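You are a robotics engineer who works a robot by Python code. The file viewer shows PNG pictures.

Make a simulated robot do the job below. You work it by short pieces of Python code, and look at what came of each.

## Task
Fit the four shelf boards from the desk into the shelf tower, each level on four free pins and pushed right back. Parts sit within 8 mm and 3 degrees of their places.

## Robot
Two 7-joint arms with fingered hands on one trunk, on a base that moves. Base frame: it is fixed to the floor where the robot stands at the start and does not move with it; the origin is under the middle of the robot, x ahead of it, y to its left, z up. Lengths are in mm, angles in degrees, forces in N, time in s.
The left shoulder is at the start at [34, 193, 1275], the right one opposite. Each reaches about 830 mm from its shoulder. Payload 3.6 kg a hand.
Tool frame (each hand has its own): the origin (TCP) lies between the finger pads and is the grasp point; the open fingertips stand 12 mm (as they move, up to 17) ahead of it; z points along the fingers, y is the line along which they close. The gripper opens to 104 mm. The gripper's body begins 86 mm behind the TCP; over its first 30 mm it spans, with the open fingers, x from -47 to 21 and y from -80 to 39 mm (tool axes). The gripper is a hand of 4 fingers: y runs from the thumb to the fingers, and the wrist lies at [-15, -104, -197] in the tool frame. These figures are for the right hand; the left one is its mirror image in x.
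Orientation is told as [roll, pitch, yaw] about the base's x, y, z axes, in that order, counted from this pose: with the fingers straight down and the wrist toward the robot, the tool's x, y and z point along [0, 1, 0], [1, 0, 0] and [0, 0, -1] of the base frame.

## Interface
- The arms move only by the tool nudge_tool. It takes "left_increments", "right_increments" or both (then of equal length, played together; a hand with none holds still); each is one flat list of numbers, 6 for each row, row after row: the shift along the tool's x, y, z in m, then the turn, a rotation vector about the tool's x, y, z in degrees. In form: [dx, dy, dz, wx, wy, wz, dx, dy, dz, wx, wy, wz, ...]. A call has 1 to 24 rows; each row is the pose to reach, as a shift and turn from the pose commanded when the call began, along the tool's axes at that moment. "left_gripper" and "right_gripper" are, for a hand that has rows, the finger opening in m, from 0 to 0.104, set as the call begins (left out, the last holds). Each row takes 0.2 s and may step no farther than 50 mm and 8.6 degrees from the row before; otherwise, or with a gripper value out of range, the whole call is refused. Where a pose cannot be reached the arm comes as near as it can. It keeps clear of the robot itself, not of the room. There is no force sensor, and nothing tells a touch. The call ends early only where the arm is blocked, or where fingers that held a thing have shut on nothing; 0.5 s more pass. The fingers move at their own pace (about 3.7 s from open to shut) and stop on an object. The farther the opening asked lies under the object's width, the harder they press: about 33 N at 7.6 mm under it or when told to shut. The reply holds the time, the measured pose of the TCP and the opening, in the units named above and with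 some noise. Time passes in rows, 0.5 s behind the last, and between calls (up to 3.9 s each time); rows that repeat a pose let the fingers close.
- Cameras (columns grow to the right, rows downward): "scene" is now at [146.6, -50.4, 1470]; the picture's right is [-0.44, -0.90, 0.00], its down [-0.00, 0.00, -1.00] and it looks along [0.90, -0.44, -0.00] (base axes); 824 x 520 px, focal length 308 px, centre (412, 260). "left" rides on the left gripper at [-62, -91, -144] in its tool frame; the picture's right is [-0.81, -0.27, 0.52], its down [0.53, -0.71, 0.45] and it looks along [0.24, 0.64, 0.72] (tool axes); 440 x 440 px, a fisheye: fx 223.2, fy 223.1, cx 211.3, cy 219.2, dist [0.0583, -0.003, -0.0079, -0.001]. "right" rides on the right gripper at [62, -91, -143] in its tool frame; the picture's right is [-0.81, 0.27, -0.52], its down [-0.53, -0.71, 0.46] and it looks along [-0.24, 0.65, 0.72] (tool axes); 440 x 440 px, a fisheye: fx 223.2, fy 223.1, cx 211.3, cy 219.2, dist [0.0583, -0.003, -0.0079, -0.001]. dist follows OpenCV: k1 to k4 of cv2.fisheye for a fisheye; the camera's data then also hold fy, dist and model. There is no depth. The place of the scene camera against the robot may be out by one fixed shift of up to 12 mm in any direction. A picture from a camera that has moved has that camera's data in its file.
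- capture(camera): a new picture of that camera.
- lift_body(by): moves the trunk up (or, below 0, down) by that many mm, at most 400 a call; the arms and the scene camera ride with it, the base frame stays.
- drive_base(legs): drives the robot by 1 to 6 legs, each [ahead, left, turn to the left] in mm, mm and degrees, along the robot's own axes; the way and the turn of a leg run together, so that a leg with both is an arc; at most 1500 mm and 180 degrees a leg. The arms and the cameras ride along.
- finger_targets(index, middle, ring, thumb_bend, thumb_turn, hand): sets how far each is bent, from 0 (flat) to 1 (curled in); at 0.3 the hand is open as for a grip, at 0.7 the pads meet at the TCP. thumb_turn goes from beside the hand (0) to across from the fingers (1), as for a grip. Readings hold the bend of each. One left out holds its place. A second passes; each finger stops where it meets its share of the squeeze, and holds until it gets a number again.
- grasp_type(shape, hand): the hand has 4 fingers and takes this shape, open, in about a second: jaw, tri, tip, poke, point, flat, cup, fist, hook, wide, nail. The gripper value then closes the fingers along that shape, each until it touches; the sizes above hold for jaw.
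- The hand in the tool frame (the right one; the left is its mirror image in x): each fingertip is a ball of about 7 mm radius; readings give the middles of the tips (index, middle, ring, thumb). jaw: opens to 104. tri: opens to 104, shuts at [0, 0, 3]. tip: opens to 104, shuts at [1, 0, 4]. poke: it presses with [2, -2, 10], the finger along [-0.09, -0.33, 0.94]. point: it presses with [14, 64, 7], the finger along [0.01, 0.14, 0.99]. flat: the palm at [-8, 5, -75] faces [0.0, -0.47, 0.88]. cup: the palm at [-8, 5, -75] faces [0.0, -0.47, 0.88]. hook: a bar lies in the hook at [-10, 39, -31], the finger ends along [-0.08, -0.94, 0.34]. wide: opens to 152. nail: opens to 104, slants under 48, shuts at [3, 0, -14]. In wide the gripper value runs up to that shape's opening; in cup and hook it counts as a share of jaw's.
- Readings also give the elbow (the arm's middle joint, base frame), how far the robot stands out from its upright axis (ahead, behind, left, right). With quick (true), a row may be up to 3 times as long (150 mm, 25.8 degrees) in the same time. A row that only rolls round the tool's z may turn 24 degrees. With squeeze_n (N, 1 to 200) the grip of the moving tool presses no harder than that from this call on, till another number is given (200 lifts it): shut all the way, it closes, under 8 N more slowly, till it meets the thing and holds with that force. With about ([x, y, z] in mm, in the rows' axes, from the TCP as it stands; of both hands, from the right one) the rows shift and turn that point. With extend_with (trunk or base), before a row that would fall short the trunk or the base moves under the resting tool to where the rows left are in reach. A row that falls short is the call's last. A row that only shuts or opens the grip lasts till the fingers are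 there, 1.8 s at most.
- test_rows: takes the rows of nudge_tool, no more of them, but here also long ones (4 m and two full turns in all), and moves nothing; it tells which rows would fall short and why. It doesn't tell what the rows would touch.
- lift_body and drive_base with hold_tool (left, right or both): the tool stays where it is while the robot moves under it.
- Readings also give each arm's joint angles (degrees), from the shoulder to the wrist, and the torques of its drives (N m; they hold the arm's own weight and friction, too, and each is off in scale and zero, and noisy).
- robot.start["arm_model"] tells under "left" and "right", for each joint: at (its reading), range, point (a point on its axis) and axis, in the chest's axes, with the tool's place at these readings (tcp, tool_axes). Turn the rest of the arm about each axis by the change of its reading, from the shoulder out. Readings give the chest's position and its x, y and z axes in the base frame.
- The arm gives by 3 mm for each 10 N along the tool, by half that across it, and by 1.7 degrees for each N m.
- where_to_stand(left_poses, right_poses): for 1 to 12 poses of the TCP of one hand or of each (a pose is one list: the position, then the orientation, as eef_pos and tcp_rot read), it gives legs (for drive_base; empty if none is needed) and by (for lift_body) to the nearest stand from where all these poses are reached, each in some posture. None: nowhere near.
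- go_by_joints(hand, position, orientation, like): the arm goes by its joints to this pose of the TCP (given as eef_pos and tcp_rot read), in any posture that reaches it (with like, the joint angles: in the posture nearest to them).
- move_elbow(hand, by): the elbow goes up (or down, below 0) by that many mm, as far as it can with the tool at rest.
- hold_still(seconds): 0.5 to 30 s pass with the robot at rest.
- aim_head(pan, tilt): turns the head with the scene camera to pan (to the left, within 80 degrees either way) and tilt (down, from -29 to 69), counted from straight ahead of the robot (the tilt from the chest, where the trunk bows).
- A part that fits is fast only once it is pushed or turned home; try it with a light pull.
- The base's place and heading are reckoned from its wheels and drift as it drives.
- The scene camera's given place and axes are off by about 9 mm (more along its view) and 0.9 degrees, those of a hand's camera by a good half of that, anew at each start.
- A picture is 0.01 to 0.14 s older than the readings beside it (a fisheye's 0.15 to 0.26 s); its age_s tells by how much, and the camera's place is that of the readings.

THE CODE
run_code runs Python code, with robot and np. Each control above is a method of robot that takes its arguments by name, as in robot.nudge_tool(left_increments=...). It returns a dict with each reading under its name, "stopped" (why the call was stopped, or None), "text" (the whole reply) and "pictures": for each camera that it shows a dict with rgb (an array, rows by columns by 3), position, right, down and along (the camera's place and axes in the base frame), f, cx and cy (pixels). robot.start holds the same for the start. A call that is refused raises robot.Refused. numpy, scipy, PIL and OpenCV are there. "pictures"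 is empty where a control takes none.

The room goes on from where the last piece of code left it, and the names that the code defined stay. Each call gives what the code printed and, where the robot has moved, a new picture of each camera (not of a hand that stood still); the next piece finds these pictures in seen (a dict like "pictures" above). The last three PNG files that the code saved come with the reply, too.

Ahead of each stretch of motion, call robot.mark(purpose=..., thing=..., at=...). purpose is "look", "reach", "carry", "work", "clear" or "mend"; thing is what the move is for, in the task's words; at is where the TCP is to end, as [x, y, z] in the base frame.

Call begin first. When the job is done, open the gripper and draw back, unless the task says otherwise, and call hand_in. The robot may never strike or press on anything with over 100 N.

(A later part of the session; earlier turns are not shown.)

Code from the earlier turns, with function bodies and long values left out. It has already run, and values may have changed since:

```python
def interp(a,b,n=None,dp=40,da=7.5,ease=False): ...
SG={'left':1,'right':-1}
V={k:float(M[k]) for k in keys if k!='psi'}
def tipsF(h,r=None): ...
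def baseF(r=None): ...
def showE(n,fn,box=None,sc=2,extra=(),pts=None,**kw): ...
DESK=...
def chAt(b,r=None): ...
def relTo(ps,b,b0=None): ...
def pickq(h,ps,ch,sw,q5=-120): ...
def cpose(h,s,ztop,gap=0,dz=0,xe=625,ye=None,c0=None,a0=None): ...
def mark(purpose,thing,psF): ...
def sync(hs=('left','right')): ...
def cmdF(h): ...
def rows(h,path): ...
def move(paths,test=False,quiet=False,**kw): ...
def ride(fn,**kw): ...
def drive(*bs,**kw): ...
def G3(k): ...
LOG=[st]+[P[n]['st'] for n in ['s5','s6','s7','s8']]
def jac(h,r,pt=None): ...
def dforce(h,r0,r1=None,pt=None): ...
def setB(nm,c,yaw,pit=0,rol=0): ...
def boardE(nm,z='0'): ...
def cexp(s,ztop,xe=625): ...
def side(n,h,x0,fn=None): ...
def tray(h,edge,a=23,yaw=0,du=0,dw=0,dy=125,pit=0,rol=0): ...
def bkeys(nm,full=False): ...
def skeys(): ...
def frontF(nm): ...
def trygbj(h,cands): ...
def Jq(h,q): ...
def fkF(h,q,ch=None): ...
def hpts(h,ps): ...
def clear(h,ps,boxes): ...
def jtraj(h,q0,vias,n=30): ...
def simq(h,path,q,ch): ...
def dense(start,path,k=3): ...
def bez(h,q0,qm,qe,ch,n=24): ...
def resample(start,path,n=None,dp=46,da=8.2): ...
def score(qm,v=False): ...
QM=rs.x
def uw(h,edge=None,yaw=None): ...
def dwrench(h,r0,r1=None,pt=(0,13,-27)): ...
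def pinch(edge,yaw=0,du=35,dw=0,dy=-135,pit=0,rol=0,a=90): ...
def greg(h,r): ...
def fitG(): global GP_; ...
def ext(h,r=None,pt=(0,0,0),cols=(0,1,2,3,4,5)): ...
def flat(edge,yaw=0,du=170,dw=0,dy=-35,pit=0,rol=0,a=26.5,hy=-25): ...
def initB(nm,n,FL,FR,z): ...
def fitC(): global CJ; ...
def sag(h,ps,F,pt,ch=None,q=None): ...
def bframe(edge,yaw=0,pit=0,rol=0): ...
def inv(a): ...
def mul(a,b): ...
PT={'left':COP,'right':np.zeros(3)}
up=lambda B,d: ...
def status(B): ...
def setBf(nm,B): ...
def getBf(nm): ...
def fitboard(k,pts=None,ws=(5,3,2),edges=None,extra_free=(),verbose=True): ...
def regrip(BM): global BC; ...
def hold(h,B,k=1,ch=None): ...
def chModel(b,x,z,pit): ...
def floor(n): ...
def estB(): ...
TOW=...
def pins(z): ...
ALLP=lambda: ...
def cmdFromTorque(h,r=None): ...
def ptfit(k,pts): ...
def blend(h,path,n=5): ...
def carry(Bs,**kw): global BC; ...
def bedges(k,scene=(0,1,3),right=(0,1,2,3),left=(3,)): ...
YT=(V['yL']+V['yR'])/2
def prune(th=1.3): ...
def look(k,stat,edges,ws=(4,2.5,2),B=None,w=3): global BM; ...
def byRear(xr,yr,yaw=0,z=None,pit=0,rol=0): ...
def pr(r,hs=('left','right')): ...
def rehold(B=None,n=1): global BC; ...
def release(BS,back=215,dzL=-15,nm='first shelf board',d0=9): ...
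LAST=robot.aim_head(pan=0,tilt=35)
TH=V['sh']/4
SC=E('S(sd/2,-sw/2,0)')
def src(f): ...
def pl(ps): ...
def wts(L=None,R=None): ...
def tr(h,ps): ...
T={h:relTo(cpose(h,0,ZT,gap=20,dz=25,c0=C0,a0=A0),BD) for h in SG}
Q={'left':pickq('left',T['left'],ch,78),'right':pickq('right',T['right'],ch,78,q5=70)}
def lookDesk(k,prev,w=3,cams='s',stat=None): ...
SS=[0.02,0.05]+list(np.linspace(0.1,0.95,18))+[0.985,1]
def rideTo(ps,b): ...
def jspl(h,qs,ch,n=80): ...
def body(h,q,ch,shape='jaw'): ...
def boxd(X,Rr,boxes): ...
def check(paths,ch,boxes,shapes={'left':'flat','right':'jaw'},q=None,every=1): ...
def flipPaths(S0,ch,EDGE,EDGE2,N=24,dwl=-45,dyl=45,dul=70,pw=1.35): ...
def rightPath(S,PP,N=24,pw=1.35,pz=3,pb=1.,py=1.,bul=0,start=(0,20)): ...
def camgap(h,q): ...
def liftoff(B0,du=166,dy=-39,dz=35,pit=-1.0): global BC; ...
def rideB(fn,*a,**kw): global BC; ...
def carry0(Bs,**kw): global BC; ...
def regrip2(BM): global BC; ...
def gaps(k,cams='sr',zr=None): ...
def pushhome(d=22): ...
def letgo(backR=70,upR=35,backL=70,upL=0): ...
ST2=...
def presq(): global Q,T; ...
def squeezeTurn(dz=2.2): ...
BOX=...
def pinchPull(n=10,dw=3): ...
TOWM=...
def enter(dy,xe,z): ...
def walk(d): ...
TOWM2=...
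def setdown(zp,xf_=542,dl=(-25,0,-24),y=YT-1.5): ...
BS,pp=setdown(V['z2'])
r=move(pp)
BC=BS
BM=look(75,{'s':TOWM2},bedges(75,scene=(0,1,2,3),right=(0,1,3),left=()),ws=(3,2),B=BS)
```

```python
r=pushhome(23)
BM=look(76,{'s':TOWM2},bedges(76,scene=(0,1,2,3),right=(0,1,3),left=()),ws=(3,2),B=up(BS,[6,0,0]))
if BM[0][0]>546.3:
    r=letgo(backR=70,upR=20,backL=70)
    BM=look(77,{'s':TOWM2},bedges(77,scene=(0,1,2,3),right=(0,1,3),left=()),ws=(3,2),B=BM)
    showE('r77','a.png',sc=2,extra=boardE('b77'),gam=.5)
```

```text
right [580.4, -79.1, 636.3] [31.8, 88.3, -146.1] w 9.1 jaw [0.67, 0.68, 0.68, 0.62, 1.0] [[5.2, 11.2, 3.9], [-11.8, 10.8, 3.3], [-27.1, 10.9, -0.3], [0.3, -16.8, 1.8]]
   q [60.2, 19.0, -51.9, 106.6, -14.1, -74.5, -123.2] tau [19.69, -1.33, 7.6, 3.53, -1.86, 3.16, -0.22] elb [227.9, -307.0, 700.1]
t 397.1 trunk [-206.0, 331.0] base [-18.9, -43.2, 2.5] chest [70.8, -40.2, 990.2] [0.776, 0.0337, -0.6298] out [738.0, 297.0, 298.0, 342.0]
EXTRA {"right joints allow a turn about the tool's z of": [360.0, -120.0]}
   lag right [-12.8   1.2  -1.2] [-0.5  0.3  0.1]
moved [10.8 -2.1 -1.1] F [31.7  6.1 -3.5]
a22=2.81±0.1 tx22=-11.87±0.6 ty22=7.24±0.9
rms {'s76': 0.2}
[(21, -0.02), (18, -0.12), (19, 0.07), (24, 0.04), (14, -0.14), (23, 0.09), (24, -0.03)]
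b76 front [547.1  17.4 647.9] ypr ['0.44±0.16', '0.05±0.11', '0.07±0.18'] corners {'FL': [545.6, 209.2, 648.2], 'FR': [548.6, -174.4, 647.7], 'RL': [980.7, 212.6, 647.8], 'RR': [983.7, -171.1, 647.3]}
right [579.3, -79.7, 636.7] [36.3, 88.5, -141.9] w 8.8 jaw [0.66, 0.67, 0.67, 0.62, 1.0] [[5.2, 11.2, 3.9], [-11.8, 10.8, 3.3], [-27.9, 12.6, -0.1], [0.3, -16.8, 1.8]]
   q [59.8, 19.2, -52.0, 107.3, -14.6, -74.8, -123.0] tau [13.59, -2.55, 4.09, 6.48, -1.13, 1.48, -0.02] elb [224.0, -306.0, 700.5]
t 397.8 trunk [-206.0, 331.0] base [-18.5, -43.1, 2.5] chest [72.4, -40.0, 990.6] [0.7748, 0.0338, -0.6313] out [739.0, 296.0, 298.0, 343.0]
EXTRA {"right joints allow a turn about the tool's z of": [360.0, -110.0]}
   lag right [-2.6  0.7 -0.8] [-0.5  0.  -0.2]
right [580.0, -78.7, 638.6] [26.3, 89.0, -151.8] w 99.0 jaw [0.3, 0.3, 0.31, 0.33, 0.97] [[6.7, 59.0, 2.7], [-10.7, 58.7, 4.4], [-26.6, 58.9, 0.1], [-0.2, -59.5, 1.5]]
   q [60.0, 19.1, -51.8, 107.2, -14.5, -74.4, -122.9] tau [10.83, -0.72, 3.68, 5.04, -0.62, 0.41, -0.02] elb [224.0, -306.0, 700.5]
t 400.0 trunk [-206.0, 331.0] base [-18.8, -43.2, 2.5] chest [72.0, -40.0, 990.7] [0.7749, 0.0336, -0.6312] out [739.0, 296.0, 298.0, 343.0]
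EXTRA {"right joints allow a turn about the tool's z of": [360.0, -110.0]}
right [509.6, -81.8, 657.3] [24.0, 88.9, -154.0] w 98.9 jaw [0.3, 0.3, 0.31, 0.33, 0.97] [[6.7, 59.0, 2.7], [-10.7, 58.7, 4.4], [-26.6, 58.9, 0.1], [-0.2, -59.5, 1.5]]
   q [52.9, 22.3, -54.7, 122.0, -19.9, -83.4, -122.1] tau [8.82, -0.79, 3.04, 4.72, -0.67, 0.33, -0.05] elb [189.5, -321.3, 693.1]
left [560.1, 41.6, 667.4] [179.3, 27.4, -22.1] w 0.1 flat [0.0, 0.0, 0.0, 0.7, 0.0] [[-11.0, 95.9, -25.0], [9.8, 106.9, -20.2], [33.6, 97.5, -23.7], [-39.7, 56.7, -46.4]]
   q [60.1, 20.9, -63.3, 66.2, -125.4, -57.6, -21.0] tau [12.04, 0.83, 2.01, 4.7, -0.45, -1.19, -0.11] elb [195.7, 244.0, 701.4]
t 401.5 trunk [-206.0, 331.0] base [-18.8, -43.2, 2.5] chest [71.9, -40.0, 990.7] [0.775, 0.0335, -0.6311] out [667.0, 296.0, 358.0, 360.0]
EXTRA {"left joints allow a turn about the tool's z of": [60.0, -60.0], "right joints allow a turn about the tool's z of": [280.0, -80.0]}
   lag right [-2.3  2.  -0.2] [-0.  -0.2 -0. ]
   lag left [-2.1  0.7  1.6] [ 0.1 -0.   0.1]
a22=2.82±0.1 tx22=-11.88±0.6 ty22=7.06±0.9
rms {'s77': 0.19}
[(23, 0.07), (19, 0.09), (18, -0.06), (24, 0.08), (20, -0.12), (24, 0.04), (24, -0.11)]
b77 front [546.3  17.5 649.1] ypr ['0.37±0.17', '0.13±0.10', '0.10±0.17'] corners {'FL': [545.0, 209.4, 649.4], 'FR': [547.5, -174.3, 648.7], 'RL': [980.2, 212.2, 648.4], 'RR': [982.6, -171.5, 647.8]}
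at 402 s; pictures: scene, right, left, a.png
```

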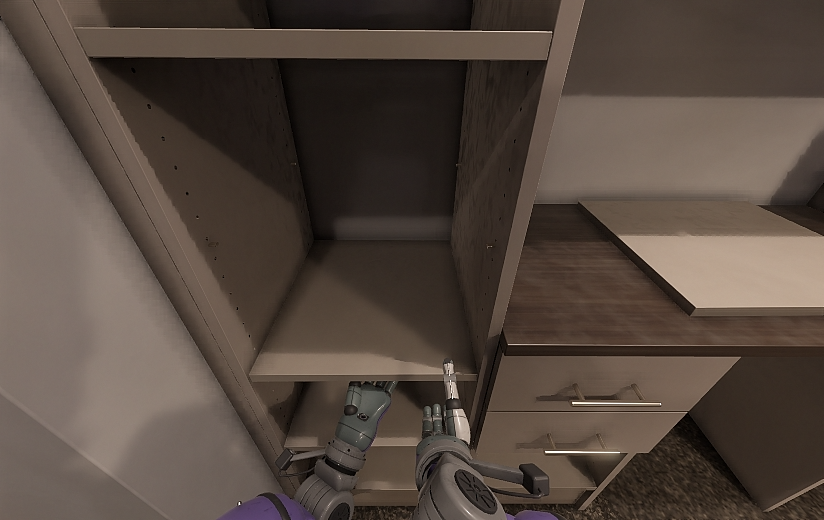

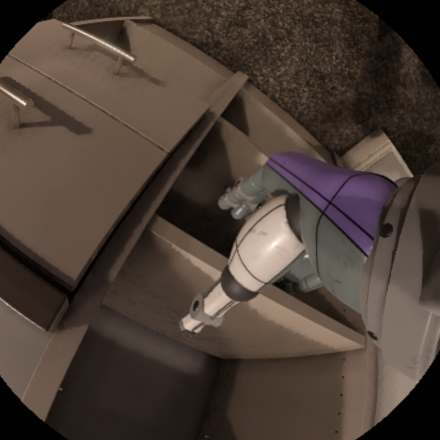

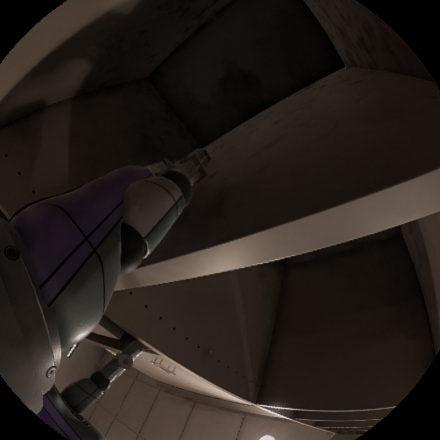

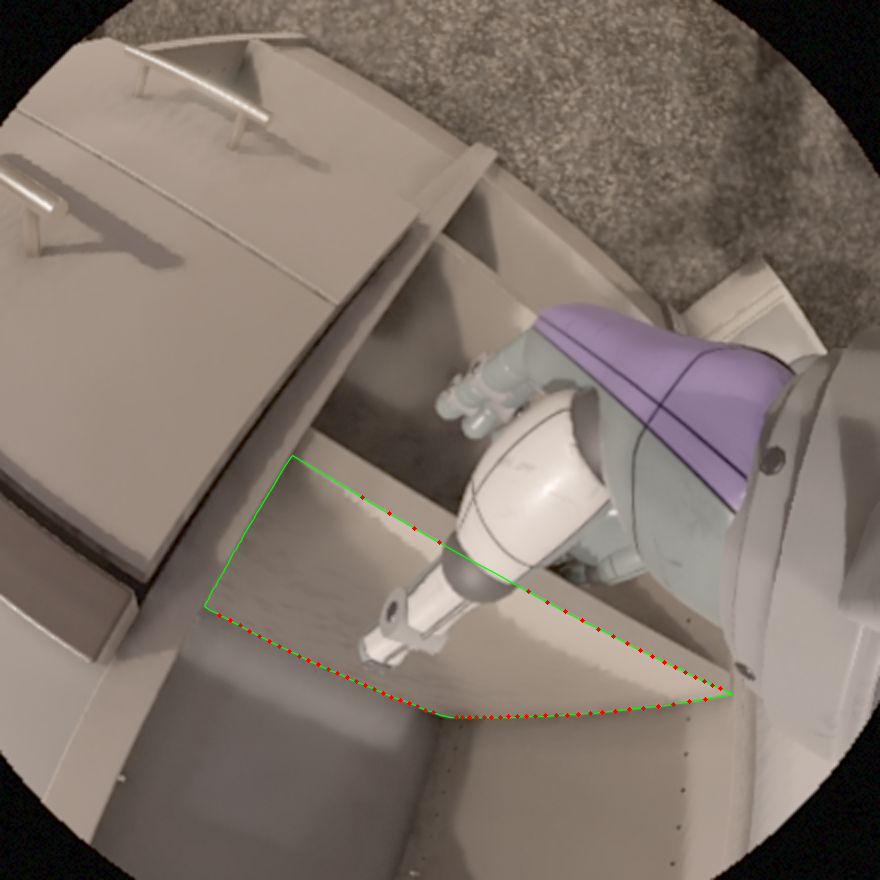

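```python
b=baseF(); drive((-180,b[1]-30,0)); sync()
print([(h,tipsF(h).round(0).tolist()) for h in SG])
NM='fourth shelf board'; ZT=V['zd']+TH
mark('reach',NM,cpose('right',0,ZT,gap=0,dz=3))
if tipsF('left')[:,0].max()<515:
    r=ride(robot.lift_body,by=190.); sync(); LOG.append(r)
    c,yw=lookDesk(78,([766,-704,ZT],-89.2),stat=ST2)
    showE('s78','a.png',sc=2,extra=ST2+boardE('b78'))
    C0=c.copy(); A0=yw+90; KW=dict(xe=556,ye=SC[1]+18,c0=C0,a0=A0); BD=(112,SC[1]+30,0)
    presq()
    check({h:[cpose(h,s,ZT,gap=-20+7*s,dz=2,**KW) for s in SS] for h in SG},chAt(BD),BOX[3:],shapes={'left':'jaw','right':'jaw'},q=Q,every=3)
```

```text
legs [[-170.5, -30.5, 0.32]]
left [393.5, 8.4, 668.0] [179.4, 27.4, -21.6] w 0.1 flat [0.0, 0.0, 0.0, 0.7, 0.0] [[-11.0, 95.9, -25.0], [9.8, 106.9, -20.2], [33.6, 97.5, -23.7], [-39.7, 56.7, -46.4]]
   q [60.2, 20.9, -63.4, 66.0, -125.5, -57.7, -20.9] tau [11.45, 0.33, 1.99, 4.87, -0.34, -1.13, -0.08] elb [25.1, 209.4, 703.0]
right [342.4, -117.4, 657.1] [26.8, 88.8, -150.8] w 98.9 jaw [0.3, 0.3, 0.31, 0.33, 0.97] [[6.7, 59.0, 2.7], [-10.7, 58.7, 4.4], [-26.6, 58.9, 0.1], [-0.2, -59.5, 1.5]]
   q [53.0, 22.3, -54.7, 122.0, -19.9, -83.4, -122.1] tau [8.32, -0.78, 3.01, 5.01, -0.64, 0.37, -0.04] elb [24.6, -362.3, 692.1]
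t 403.2 trunk [-206.0, 331.0] base [-188.1, -84.2, 2.6] chest [-96.4, -76.5, 989.8] [0.7747, 0.0396, -0.6311] out [668.0, 296.0, 358.0, 359.0]
[('left', [[476.0, -39.0, 602.0], [479.0, -63.0, 601.0], [460.0, -81.0, 602.0], [447.0, 5.0, 600.0]]), ('right', [[349.0, -149.0, 598.0], [351.0, -132.0, 598.0], [347.0, -116.0, 598.0], [350.0, -141.0, 717.0]])]
left [391.2, 7.6, 857.1] [179.3, 27.5, -21.7] w 0.1 flat [0.0, 0.0, 0.0, 0.7, 0.0] [[-11.0, 95.9, -25.0], [9.3, 105.6, -20.3], [33.6, 97.5, -23.7], [-39.7, 56.7, -46.4]]
   q [56.0, 18.5, -67.0, 58.4, -122.6, -58.7, -17.6] tau [13.73, 0.44, 2.27, 4.05, -0.4, -1.26, -0.17] elb [20.1, 194.6, 896.1]
right [341.3, -116.3, 845.1] [30.1, 89.0, -147.4] w 98.9 jaw [0.3, 0.3, 0.31, 0.33, 0.97] [[6.7, 59.0, 2.7], [-10.7, 58.7, 4.4], [-26.6, 58.9, 0.1], [-0.2, -59.5, 1.5]]
   q [53.4, 24.9, -60.3, 116.9, -12.7, -83.2, -115.9] tau [10.85, 0.05, 4.32, 4.74, -0.58, 0.2, -0.07] elb [33.2, -370.3, 900.9]
t 406.1 trunk [-396.0, 141.0] base [-186.3, -82.5, 3.1] chest [-132.8, -79.2, 1171.2] [0.8766, 0.0449, -0.4791] out [667.0, 260.0, 343.0, 371.0]
a23=2.81±0.1 tx23=-10.02±0.9 ty23=6.96±1.1
rms {'s78': 0.3}
[(16, 0.02), (13, 0.17), (16, 0.18), (13, -0.26), (14, -0.1), (16, 0.14), (16, 0.14), (12, -0.12), (15, 0.17)]
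b78x=765.37±1.1 b78y=-703.29±1.0 b78yaw=-89.23±0.3
rms {'s78': 0.23}
[(24, 0.01), (21, 0.02), (24, -0.01), (24, -0.02)] base [-180.46   -80.701    0.285] front [ 762.5 -485.7  780.5]
left [  99.   35.  -75.   74. -109.   90.  -51.] [410.  90. 839.]
   left tcp [402. -19. 857.] tip [447. -51. 833.] wr [228.  42. 730.] elb [ 40. 186. 897.] dev 0
   left tcp [448. -45. 846.] tip [486. -72. 810.] wr [263.  51. 765.] elb [ 62. 197. 914.] dev 54
   left tcp [480. -61. 832.] tip [511. -82. 785.] wr [295.  60. 802.] elb [ 83. 207. 933.] dev 92
   left tcp [498. -66. 816.] tip [520. -76. 761.] wr [322.  70. 842.] elb [100. 218. 954.] dev 115
   left tcp [503. -58. 802.] tip [516. -56. 744.] wr [346.  79. 884.] elb [116. 228. 977.] dev 121
   left tcp [495. -36. 794.] tip [501. -22. 736.] wr [364.  88. 927.] elb [ 128.  238. 1001.] dev 113
   left tcp [475.  -2. 795.] tip [474.  24. 742.] wr [379.  96. 971.] elb [ 138.  248. 1025.] dev 92
   left tcp [447.  41. 810.] tip [440.  79. 764.] wr [ 389.  105. 1016.] elb [ 145.  257. 1051.] dev 54
   left tcp [410.  90. 839.] tip [398. 137. 803.] wr [ 394.  114. 1061.] elb [ 149.  267. 1076.] dev 0
[(9, 95), (-10, 95), (-30, 90), (-50, 81), (-69, 66), (-82, 48), (-89, 34), (-88, 37), (-78, 55)]
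right [102.  31. -76.  52.  75. -86. 109.] [ 457. -306.  840.]
   right tcp [ 346. -141.  846.] tip [ 349. -131.  787.] wr [ 150. -124.  953.] elb [  28. -381.  901.] dev 0
   right tcp [ 360. -174.  803.] tip [ 362. -147.  750.] wr [ 191. -131.  943.] elb [  53. -384.  918.] dev 42
   right tcp [ 364. -209.  769.] tip [ 376. -171.  725.] wr [ 233. -144.  938.] elb [  77. -388.  937.] dev 78
   right tcp [ 362. -239.  748.] tip [ 391. -202.  712.] wr [ 275. -163.  940.] elb [  98. -391.  958.] dev 104
   right tcp [ 360. -259.  741.] tip [ 406. -236.  711.] wr [ 317. -188.  949.] elb [ 117. -395.  982.] dev 115
   right tcp [ 367. -269.  748.] tip [ 420. -271.  720.] wr [ 356. -219.  966.] elb [ 133. -398. 1007.] dev 109
   right tcp [ 387. -275.  768.] tip [ 431. -304.  740.] wr [ 391. -254.  990.] elb [ 146. -402. 1034.] dev 85
   right tcp [ 419. -285.  799.] tip [ 440. -331.  767.] wr [ 421. -294. 1023.] elb [ 156. -406. 1061.] dev 47
   right tcp [ 457. -306.  841.] tip [ 448. -351.  803.] wr [ 443. -337. 1061.] elb [ 164. -409. 1090.] dev 0
[(48, 82), (65, 69), (66, 69), (50, 81), (21, 93), (-15, 94), (-50, 81), (-75, 59), (-84, 44)]
0 hh 202 | [ 689. -548.  810.] [96, 31, -77, 76, -111, 89, -43] e0 cl 5 | [ 743. -863.  812.] [100, 28, -77, 54, 73, -84, 112] e0 cl 239
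3 hh 199 | [ 600. -564.  807.] [92, 36, -78, 101, -114, 97, -14] e0 cl 5 | [ 716. -861.  812.] [99, 32, -78, 63, 73, -84, 106] e0 cl 238
6 hh 197 | [ 517. -588.  804.] [87, 35, -79, 115, -114, 104, 15] e0 cl 5 | [ 699. -849.  811.] [99, 33, -80, 68, 73, -84, 97] e0 cl 230
9 hh 195 | [ 456. -617.  801.] [82, 29, -79, 121, -113, 110, 40] e0 cl 67 | [ 693. -830.  810.] [100, 31, -81, 69, 71, -83, 87] e0 cl 216
12 hh 158 | [ 416. -651.  800.] [77, 22, -79, 122, -112, 112, 61] e0 cl 116 | [ 696. -802.  808.] [101, 27, -83, 68, 69, -81, 77] e0 cl 196
15 hh 118 | [ 396. -686.  799.] [74, 15, -78, 119, -113, 113, 76] e0 cl 140 | [ 702. -769.  805.] [101, 22, -85, 66, 67, -78, 68] e0 cl 173
18 hh 78 | [ 392. -723.  799.] [72, 8, -76, 113, -115, 112, 89] e0 cl 141 | [ 710. -732.  801.] [102, 17, -87, 64, 64, -74, 59] e0 cl 147
21 hh 48 | [ 398. -746.  799.] [71, 5, -74, 109, -116, 110, 95] e0 cl 140 | [ 714. -706.  799.] [102, 15, -88, 64, 63, -70, 53] e0 cl 112
at 406 s; pictures: scene, right, left, a.png
```

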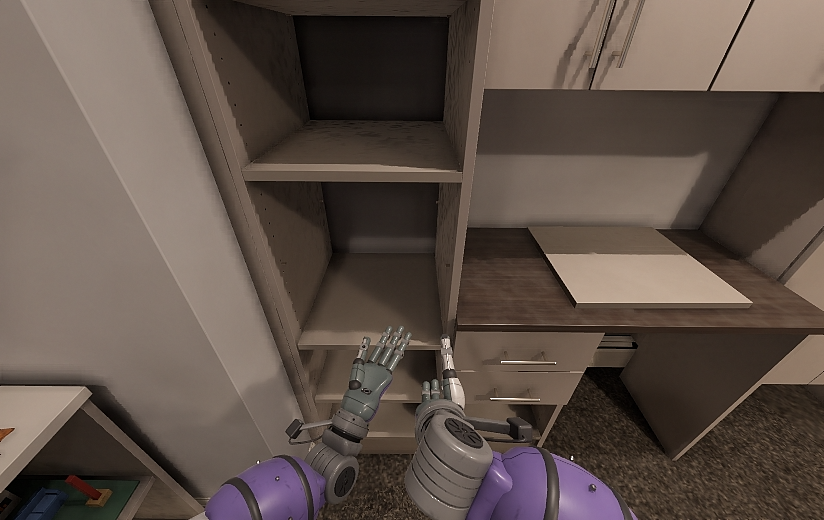

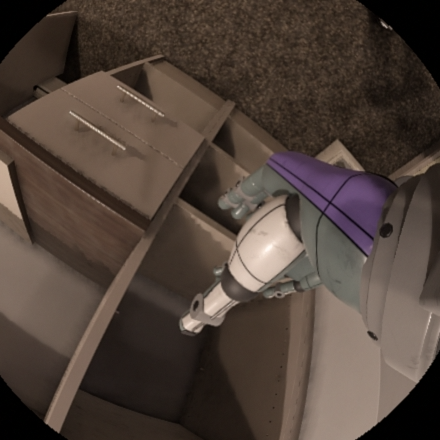

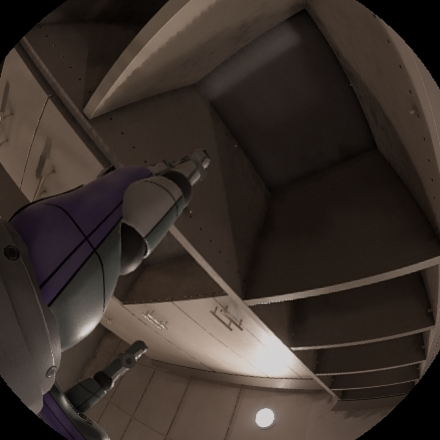

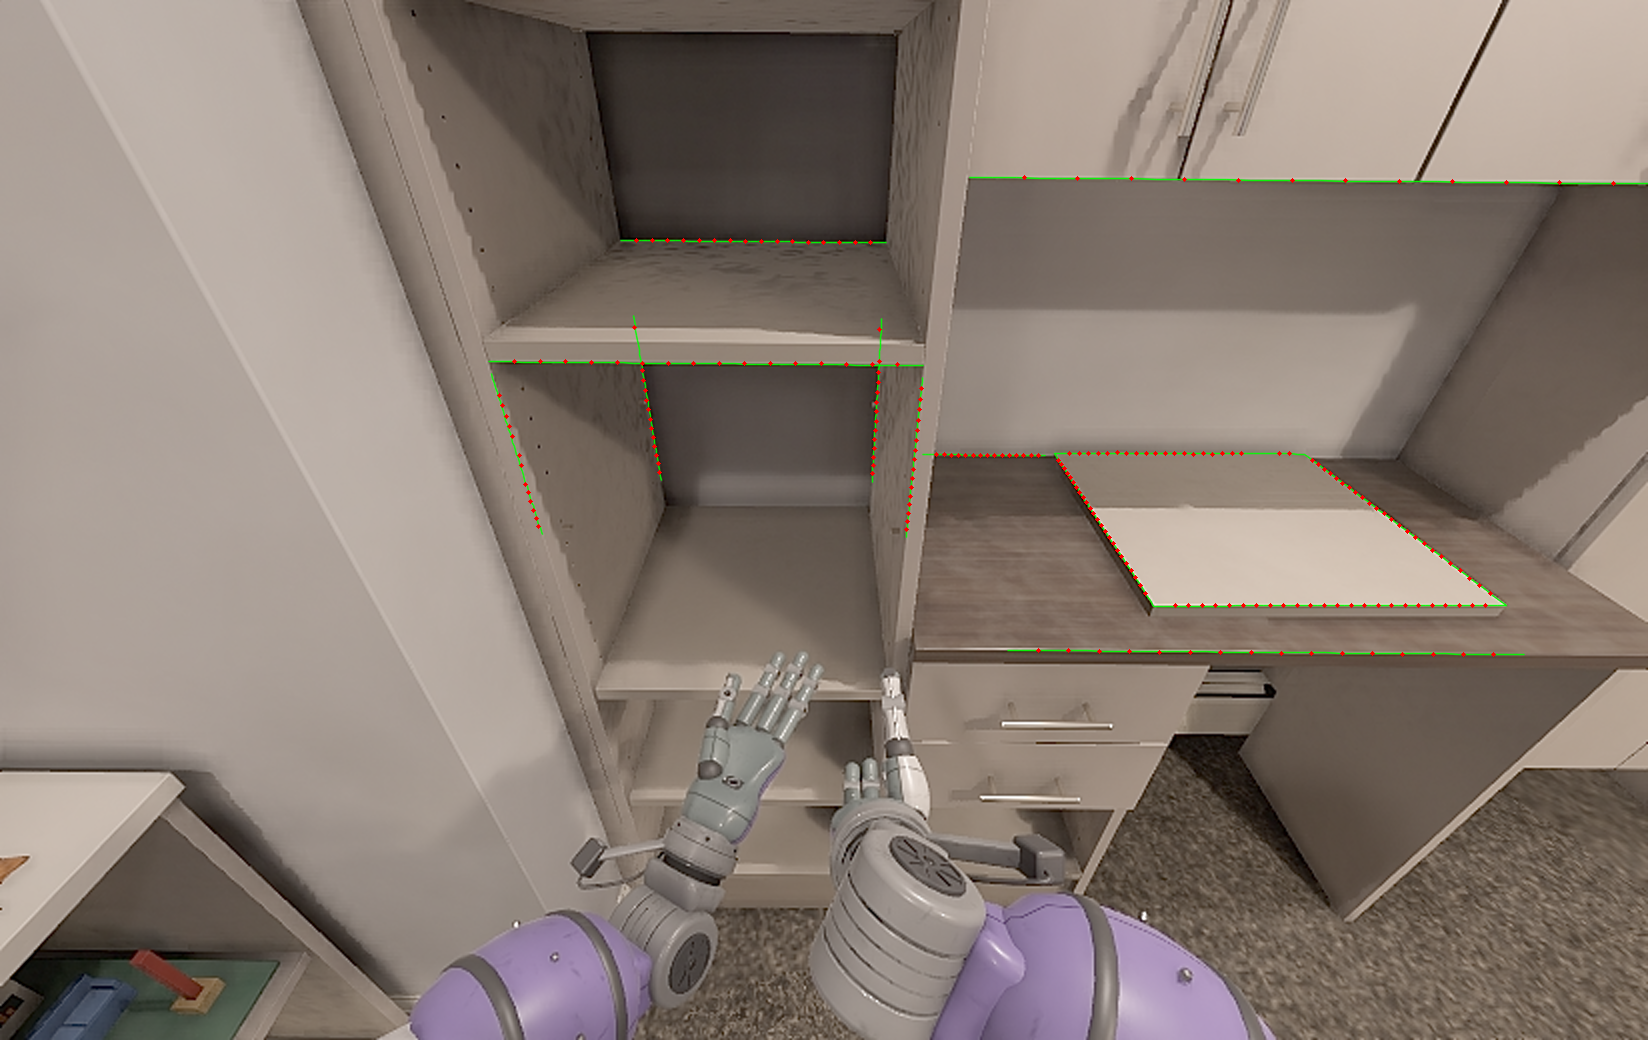

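```python
ok=trygbj('right',[('alt',T['right'],Q['right'])])
if ok:
    mark('reach',NM,cpose('left',0,ZT,gap=0,dz=3,c0=C0,a0=A0))
    r=robot.grasp_type(shape='jaw',hand='left'); pr(r,['left'])
    ok=trygbj('left',[('std',T['left'],Q['left'])])
sync(); print(ok,[ (h,tipsF(h).round(0).tolist()) for h in SG])
if ok and min(tipsF(h)[:,2].min() for h in SG)>ZT+15:
    drive((-172,-660,0),BD); sync()
    c,yw=lookDesk(79,'b78',cams='slr',w=4); LOG.append(LAST)
    showE('s79','a.png',sc=2,extra=DESK+boardE('b79'))
```

```text
right [462.2, -277.1, 841.0] [0.1, 36.0, -86.2] w 98.9 jaw [0.3, 0.3, 0.31, 0.33, 0.97] [[6.7, 59.0, 2.7], [-10.7, 58.7, 4.4], [-26.6, 58.9, 0.1], [-0.2, -59.5, 1.5]]
   q [100.9, 30.8, -72.0, 52.3, 71.7, -87.7, 108.7] tau [19.64, 1.04, 5.11, 0.91, -0.06, -0.09, -0.03] elb [170.0, -390.0, 1082.2]
t 410.6 trunk [-396.0, 141.0] base [-186.3, -82.6, 3.1] chest [-132.7, -79.4, 1170.8] [0.8764, 0.0449, -0.4795] out [717.0, 260.0, 344.0, 398.0]
OK alt
left [392.8, 8.0, 859.3] [179.6, 27.4, -21.7] w 97.8 jaw [0.29, 0.29, 0.25, 0.32, 0.91] [[-6.4, 60.2, 1.3], [10.8, 61.2, 3.6], [27.9, 66.7, -1.5], [-10.4, -52.1, 4.0]]
   q [56.0, 18.7, -66.9, 58.8, -122.5, -58.5, -17.8] tau [12.65, 0.39, 2.23, 4.25, -0.39, -1.2, -0.1] elb [20.4, 194.5, 898.4]
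t 411.5 trunk [-396.0, 141.0] base [-186.3, -82.6, 3.1] chest [-132.6, -79.3, 1170.8] [0.8764, 0.0449, -0.4796] out [717.0, 260.0, 344.0, 398.0]
left [393.3, 117.0, 839.5] [-0.2, 34.2, 93.8] w 97.8 jaw [0.33, 0.3, 0.3, 0.33, 0.97] [[-6.1, 53.4, 4.3], [10.8, 60.3, 4.6], [27.4, 59.7, -0.3], [-0.5, -60.0, 2.5]]
   q [98.8, 34.8, -75.5, 74.4, -108.6, 90.0, -51.3] tau [19.76, 1.45, 4.34, 1.3, -0.22, -0.01, -0.09] elb [123.9, 283.2, 1076.8]
t 415.1 trunk [-396.0, 141.0] base [-186.3, -82.6, 3.1] chest [-134.3, -78.9, 1171.9] [0.8771, 0.0449, -0.4783] out [717.0, 260.0, 421.0, 397.0]
OK std
True [('left', [[414.0, 132.0, 806.0], [397.0, 137.0, 802.0], [380.0, 139.0, 806.0], [410.0, 39.0, 871.0]]), ('right', [[465.0, -352.0, 804.0], [448.0, -352.0, 803.0], [432.0, -355.0, 806.0], [456.0, -257.0, 874.0]])]
legs [[7.0, -579.2, -0.29], [284.0, -14.4, 0.0]]
left [715.3, -461.0, 839.1] [-0.2, 34.2, 94.0] w 97.8 jaw [0.33, 0.3, 0.3, 0.33, 0.97] [[-6.1, 53.4, 4.3], [10.8, 60.3, 4.6], [27.4, 59.7, -0.3], [-0.5, -60.0, 2.5]]
   q [98.8, 34.8, -75.5, 74.3, -108.6, 89.9, -51.3] tau [19.03, 1.74, 4.22, 1.45, -0.12, -0.01, -0.11] elb [444.9, -299.9, 1076.3]
right [782.9, -854.7, 841.7] [0.0, 35.8, -85.8] w 98.9 jaw [0.3, 0.3, 0.31, 0.33, 0.97] [[6.7, 59.0, 2.7], [-10.7, 58.7, 4.4], [-26.6, 58.9, 0.1], [-0.2, -59.5, 1.5]]
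   q [100.7, 30.6, -72.1, 52.1, 71.6, -87.6, 108.5] tau [19.2, 1.54, 5.1, 0.91, -0.06, -0.02, -0.03] elb [496.6, -970.1, 1083.8]
t 422.6 trunk [-396.0, 140.0] base [135.7, -663.2, 3.1] chest [187.8, -660.4, 1171.9] [0.8766, 0.0483, -0.4787] out [717.0, 260.0, 420.0, 397.0]
a24=2.98±0.1 tx24=-8.92±1.3 ty24=8.73±1.6
rms {'s79': 0.56}
[(16, -0.35), (9, 0.4), (7, 0.4), (16, 0.28), (12, 0.16), (11, -0.35), (16, -0.09)]
b79x=766.01±0.4 b79y=-704.43±0.3 b79yaw=-89.15±0.1
rms {'s79': 0.41, 'l79': 0.21, 'r79': 0.19}
[(23, -0.19), (23, -0.09), (24, 0.3), (22, 0.12), (19, 0.15), None, (14, -0.07), None, None, None, (16, -0.1), (20, -0.13)] base [ 109.509 -678.541    0.121] front [ 762.8 -486.9  780.5]
at 423 s; pictures: scene, right, left, a.png
```

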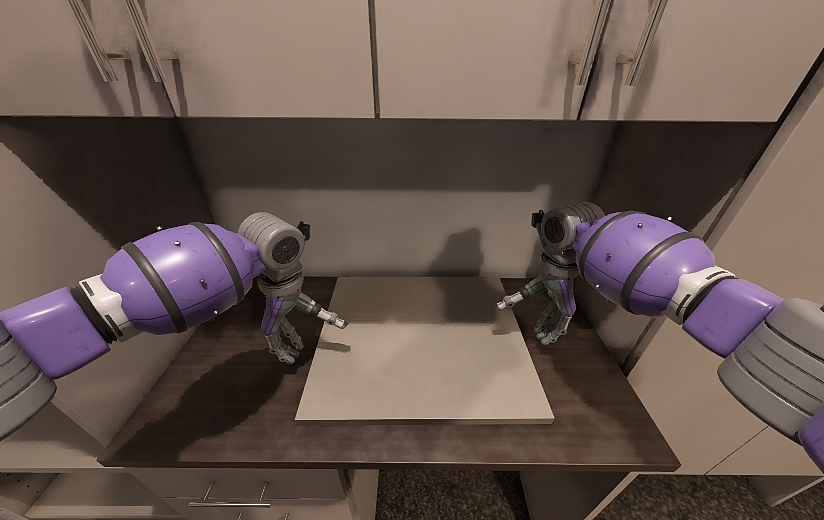

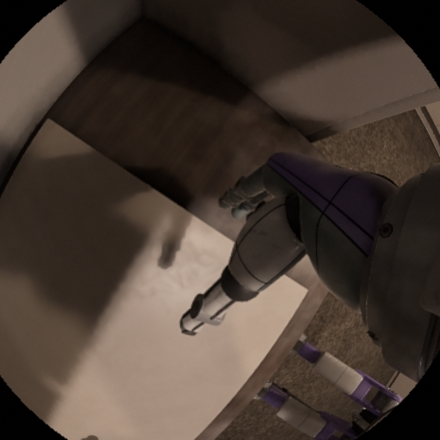

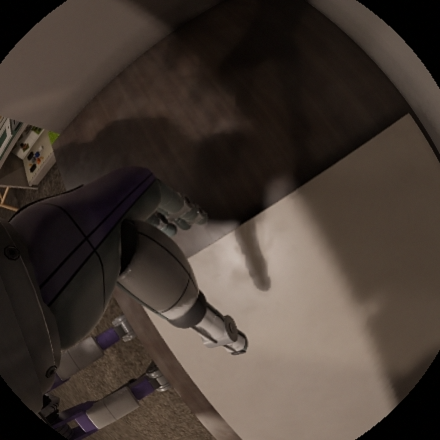

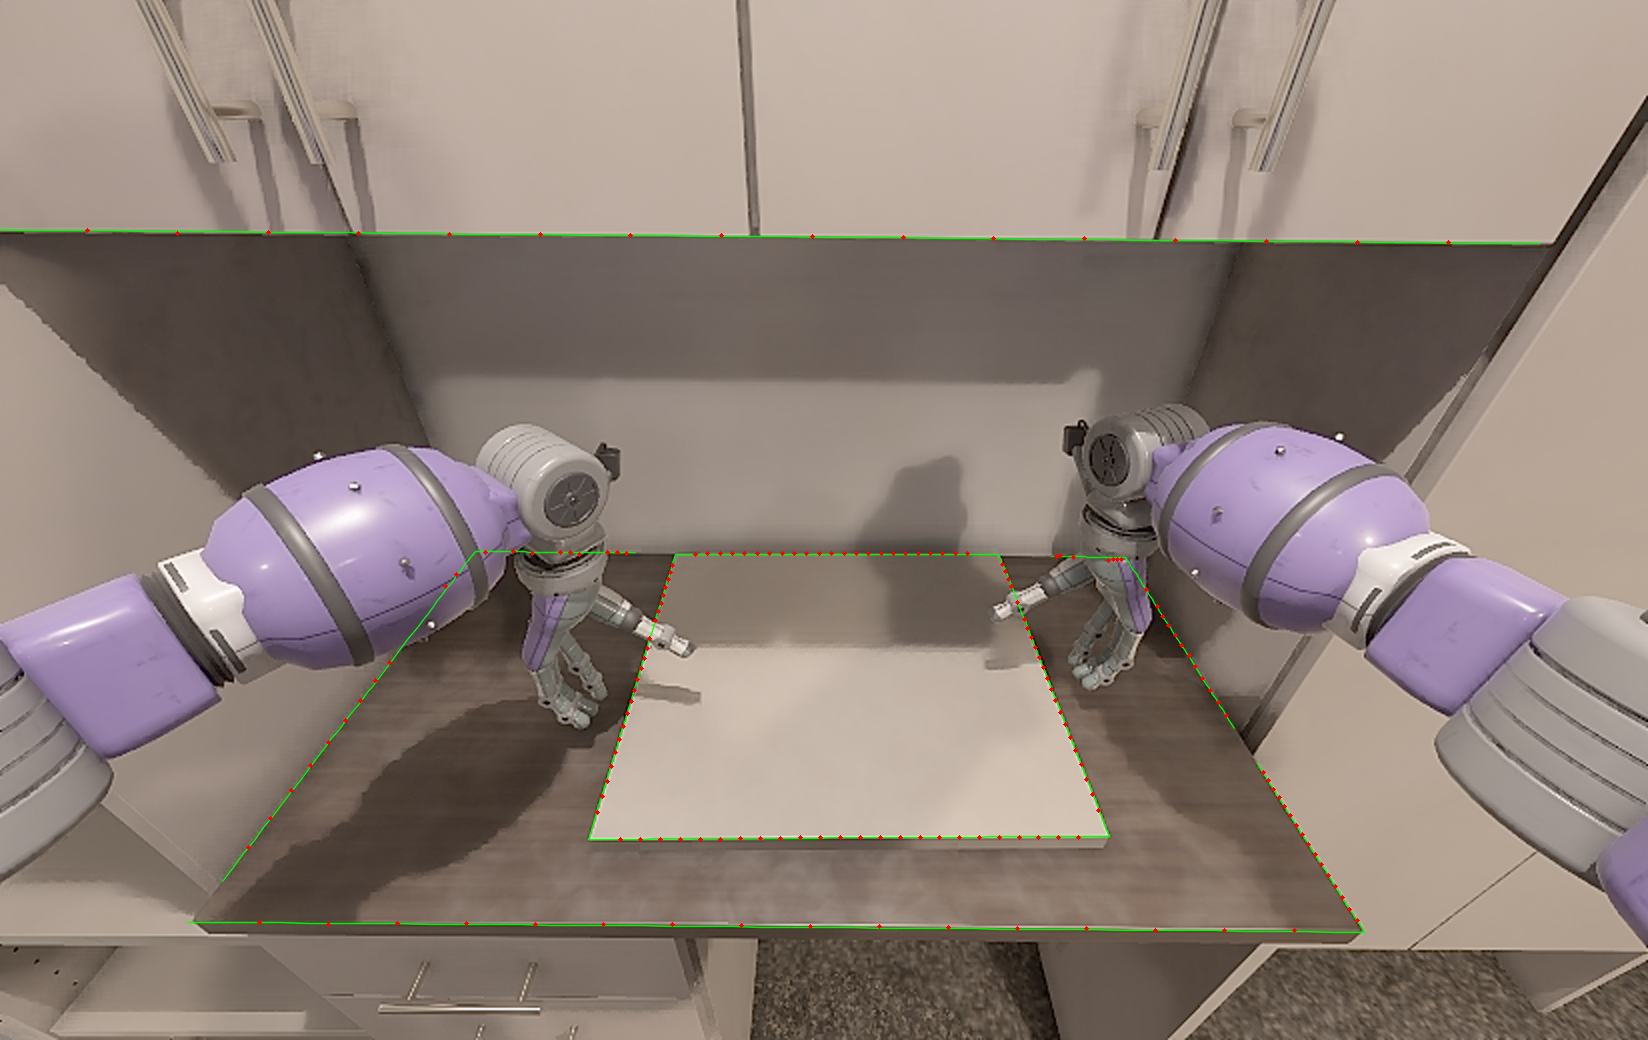

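```python
C0=c.copy(); A0=yw+90; KW=dict(xe=560,ye=SC[1]+18,c0=C0,a0=A0)
r=squeezeTurn()
G3(80); setB('b80',[KW['xe'],KW['ye'],ZT],0)
showE('l80','a.png',sc=2,extra=boardE('b80')); showE('r80','b.png',sc=2,extra=boardE('b80'))
```

```text
left [722.1, -492.4, 809.8] [0.2, 32.7, 94.2] w 98.8 jaw [0.25, 0.26, 0.27, 0.27, 0.97] [[-6.3, 64.9, -0.3], [11.1, 66.3, 2.0], [26.7, 63.9, -0.8], [-0.2, -59.9, 0.8]]
   q [97.5, 28.3, -77.4, 69.0, -111.4, 88.4, -49.5] tau [21.38, -9.62, 6.17, 6.76, 1.97, -2.91, -0.14] elb [457.5, -331.4, 1064.5]
right [784.0, -825.6, 810.8] [0.1, 34.3, -86.4] w 99.4 jaw [0.26, 0.27, 0.27, 0.27, 0.97] [[5.9, 63.7, 1.7], [-11.5, 65.7, 1.9], [-26.8, 62.7, -1.0], [0.2, -59.8, 0.1]]
   q [98.5, 25.8, -72.5, 49.4, 68.4, -85.4, 111.6] tau [19.62, -8.6, 6.83, 6.72, 3.66, 1.18, -0.12] elb [500.0, -946.6, 1070.1]
t 424.2 trunk [-396.0, 140.0] base [136.1, -663.3, 3.0] chest [188.0, -660.6, 1171.9] [0.8767, 0.0483, -0.4785] out [720.0, 260.0, 388.0, 374.0]
EXTRA {"left joints allow a turn about the tool's z of": [90.0, -40.0], "right joints allow a turn about the tool's z of": [10.0, -90.0]}
   lag left [-0.2  7.9 -1.3] [1.3 0.2 0.3]
   lag right [-0.4 -9.5 -1.9] [-1.7 -0.1 -0.3]
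left F [  3.2 -14.4   0.7] [[-53.6, 221.7, -5.5], [-71.0, 221.5, -8.2], [-86.6, 221.0, -4.5], [-59.0, 116.0, 61.0]]
right F [-1.2 15.5  0.9] [[-14.3, -221.4, -7.0], [-31.7, -222.9, -8.3], [-47.0, -221.9, -4.2], [-19.6, -120.3, 63.9]]
every row is in reach
left [421.5, -716.5, 797.3] [0.0, 18.6, -177.7] w 96.3 jaw [0.31, 0.3, 0.3, 0.34, 0.97] [[-6.1, 58.9, 1.8], [10.9, 59.1, 2.6], [27.4, 58.6, 1.3], [-0.2, -59.9, 0.8]]
   q [84.3, 7.2, -86.4, 108.1, -104.5, 96.5, 98.8] tau [23.53, 1.74, 7.93, -2.26, -3.88, 0.98, -0.18] elb [452.8, -442.5, 985.9]
right [753.5, -659.8, 798.9] [0.0, 18.7, 2.8] w 98.3 jaw [0.3, 0.31, 0.3, 0.33, 0.97] [[6.2, 58.4, 3.9], [-11.6, 57.8, 5.0], [-28.0, 59.2, 0.0], [0.2, -59.8, 0.1]]
   q [99.6, 12.7, -83.2, 59.1, 58.9, -70.5, 50.0] tau [11.73, -3.54, 3.57, 5.4, 3.39, -3.26, -0.23] elb [511.9, -876.4, 1064.1]
t 429.2 trunk [-396.0, 140.0] base [136.1, -663.2, 3.1] chest [188.0, -660.4, 1171.9] [0.8767, 0.0483, -0.4785] out [703.0, 260.0, 262.0, 304.0]
EXTRA {"left joints allow a turn about the tool's z of": [110.0, -90.0], "right joints allow a turn about the tool's z of": [30.0, -60.0]}
   lag left [-10.2  -0.7  -0.1] [ 0.   1.4 -0.7]
   lag right [ 9.  -1.4  1.5] [-0.  -1.3 -0.2]
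left F [24.64 -3.92 -0.06  1.19  1.56 -0.47] [[-223.0, -53.5, -3.7], [-223.2, -70.5, -4.5], [-223.3, -87.0, -3.1], [-110.8, -60.7, 35.2]]
right F [-29.82  -3.18   4.34   0.54  -1.57   0.34] [[220.7, -14.8, -4.0], [219.8, -32.6, -4.9], [222.6, -49.0, -0.6], [110.0, -20.5, 37.5]]
at 433 s; pictures: scene, right, left, a.png, b.png
```

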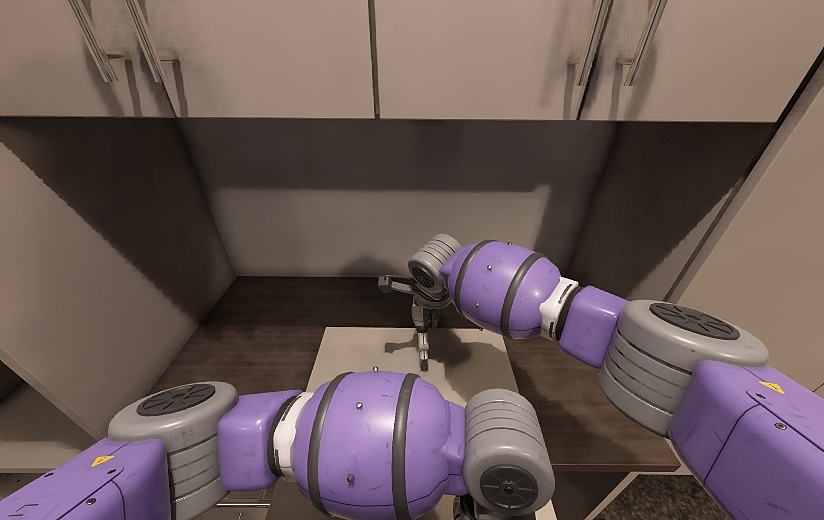

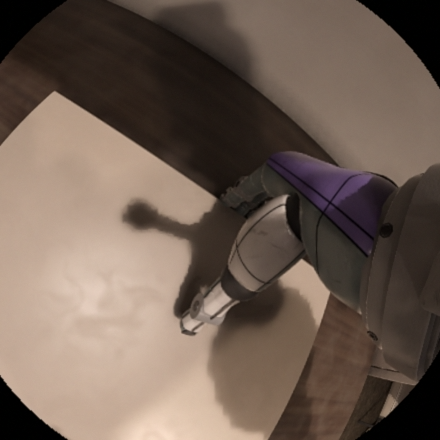

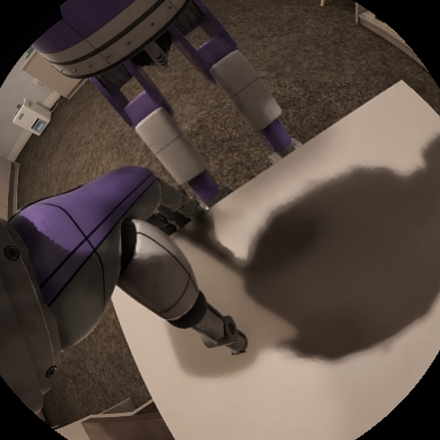

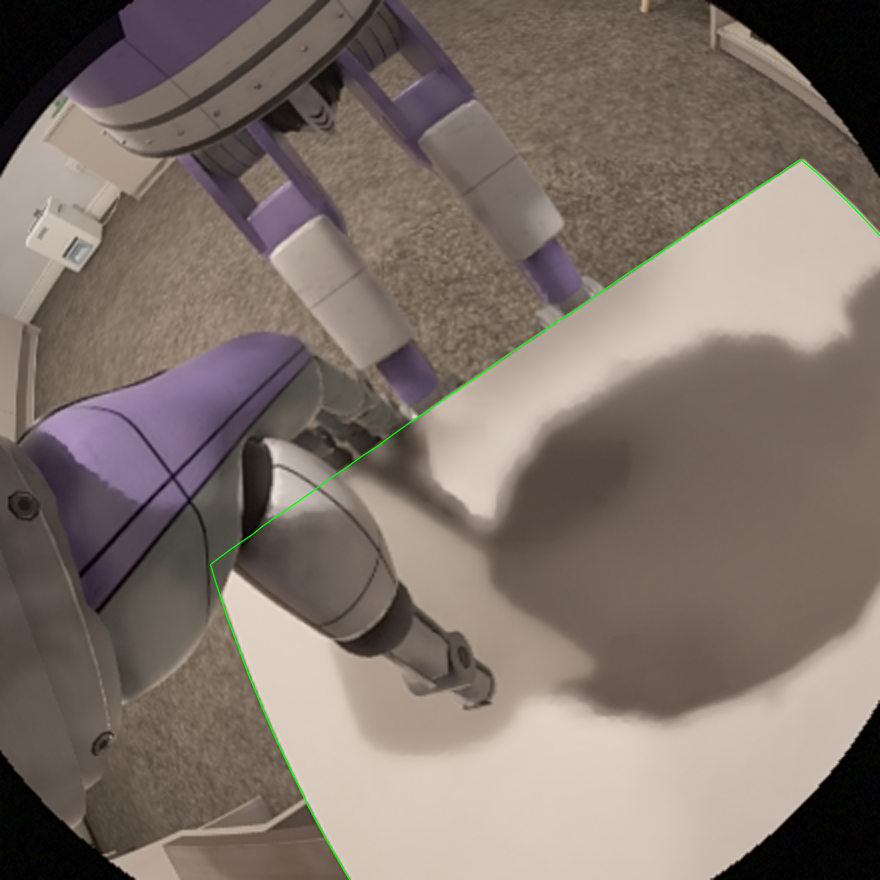

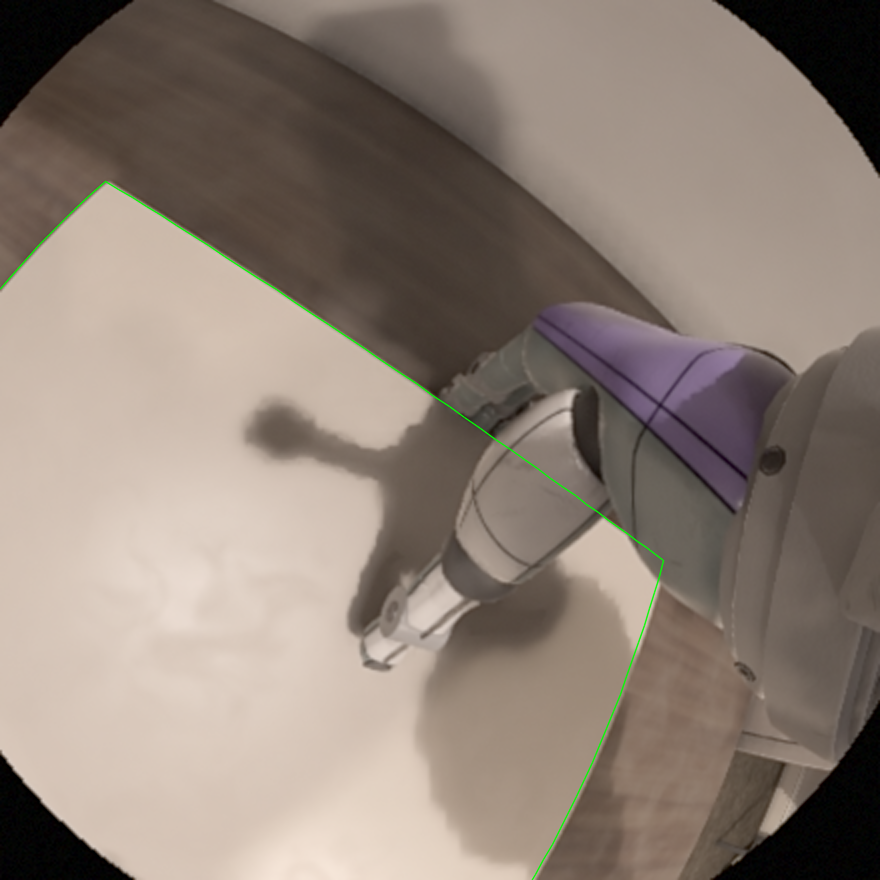

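```python
rel={h:[cpose(h,1,ZT,gap=g,dz=d,**KW) for g,d in ((-7,1),(-1,0),(6,1),(12,12),(15,37),(15,65))] for h in SG}
mark('clear',NM,rel['right'][-1]); r=move(rel)
EDGE=np.array([KW['xe']-V['sw']/2-1,KW['ye'],ZT]); EDGE2=EDGE+np.array([-1,-135/182.5,0])*(EDGE[0]-295)
BOX=[((EDGE[0],EDGE[1]-194,ZT-19),(EDGE[0]+437,EDGE[1]+194,ZT)),((514,-1105,738),(990,-190,762)),((500,-580,0),(990,-190,762))]
def flipPaths(S0,ch,EDGE,EDGE2,N=24,dwl=-45,dyl=45,dul=70,q3=(21,30,-48,96,-115,-45,-46)):
    FW0=flat(EDGE2,du=dul,dy=dyl,dw=dwl)
    qL=[LAST['left_joint angles'],[85,66,-73,124,-90,66,12],QM,list(q3),pickq('left',FW0,ch,50)]
    return {'left':resample(S0['left'],jspl('left',qL,ch)[:-1]+[FW0],n=N),'right':resample(S0['right'],rightPath(S0['right'],pinch(EDGE,du=-30,dw=3)),n=N)}
for BT in ((-145,-735,0),(-155,-750,0),(-165,-765,0)):
    ch=chAt(BT); print(BT,pickq('left',flat(EDGE2,du=166,dy=-39,dw=-14),ch,60).round(0),pickq('right',pinch(EDGE2),ch,45,q5=-20).round(0))
    pp=flipPaths({h:rideTo(cmdF(h),BT) for h in SG},ch,EDGE,EDGE+[-55,-35,0],dwl=-40,dul=60,q3=(18,30,-48,88,-115,-47,-42))
    print(robot.test_rows(**{h+'_increments':rows(h,[relTo(x,BT) for x in p]) for h,p in pp.items()})['text'].split('\n')[0])
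    if BT[0]==-155: check(pp,ch,BOX,every=2)
```

```text
left [401.5, -717.5, 860.7] [0.0, 20.0, -176.9] w 98.2 jaw [0.33, 0.3, 0.3, 0.33, 0.97] [[-6.0, 53.8, 4.2], [10.9, 59.1, 2.6], [27.2, 60.2, -0.2], [0.6, -59.3, 1.3]]
   q [93.4, 5.6, -85.7, 116.6, -95.7, 96.7, 110.3] tau [12.33, -2.48, 4.08, 2.23, 0.17, -0.15, -0.06] elb [480.2, -449.3, 1028.2]
right [773.7, -656.1, 861.3] [0.0, 20.1, 2.9] w 102.5 jaw [0.3, 0.3, 0.3, 0.33, 0.97] [[6.2, 59.1, 3.3], [-9.6, 59.2, 4.1], [-27.4, 59.6, 0.2], [0.1, -60.1, 2.1]]
   q [106.5, 10.0, -82.2, 53.3, 65.3, -75.1, 44.8] tau [20.24, 0.09, 5.31, 1.05, -0.26, 0.27, 0.07] elb [524.3, -860.9, 1103.2]
t 435.7 trunk [-396.0, 140.0] base [136.1, -663.2, 3.1] chest [187.7, -660.4, 1171.8] [0.8768, 0.0483, -0.4785] out [723.0, 260.0, 260.0, 290.0]
EXTRA {"left joints allow a turn about the tool's z of": [40.0, -80.0], "right joints allow a turn about the tool's z of": [30.0, -50.0]}
   lag left [-2.2 -0.7 -0.8] [-0.  -0.   0.1]
   lag right [ 1.3  1.3 -0.2] [ 0.   0.1 -0.1]
(-145, -735, 0) [  57.   -5.  -61.   20. -139.  -72.   -6.] [  25.   25.  -41.  117.  -25.  -61. -125.]
right hand would fall short: row 24 (row 24: the arm would meet the robot's body; short by 2.0 mm and 25.0 degrees; the last pose is in reach with the trunk moved by 100.0 mm; with extend_with the robot looks for a place from which the rows are in reach)
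Traceback (most recent call last):
  File "code142", line 10, in <module>
    ch=chAt(BT); print(BT,pickq('left',flat(EDGE2,du=166,dy=-39,dw=-14),ch,60).round(0),pickq('right',pinch(EDGE2),ch,45,q5=-20).round(0))
                          ~~~~~^^^^^^^^^^^^^^^^^^^^^^^^^^^^^^^^^^^^^^^^^^^^^^^
  File "code21", line 10, in pickq
    qs=aik(h,*ps,ch,sw); return min(qs,key=lambda q:abs(wrap(q[4]-q5)))
                                ~~~^^^^^^^^^^^^^^^^^^^^^^^^^^^^^^^^^^^^
ValueError: min() iterable argument is empty
at 436 s; pictures: scene, right, left
```

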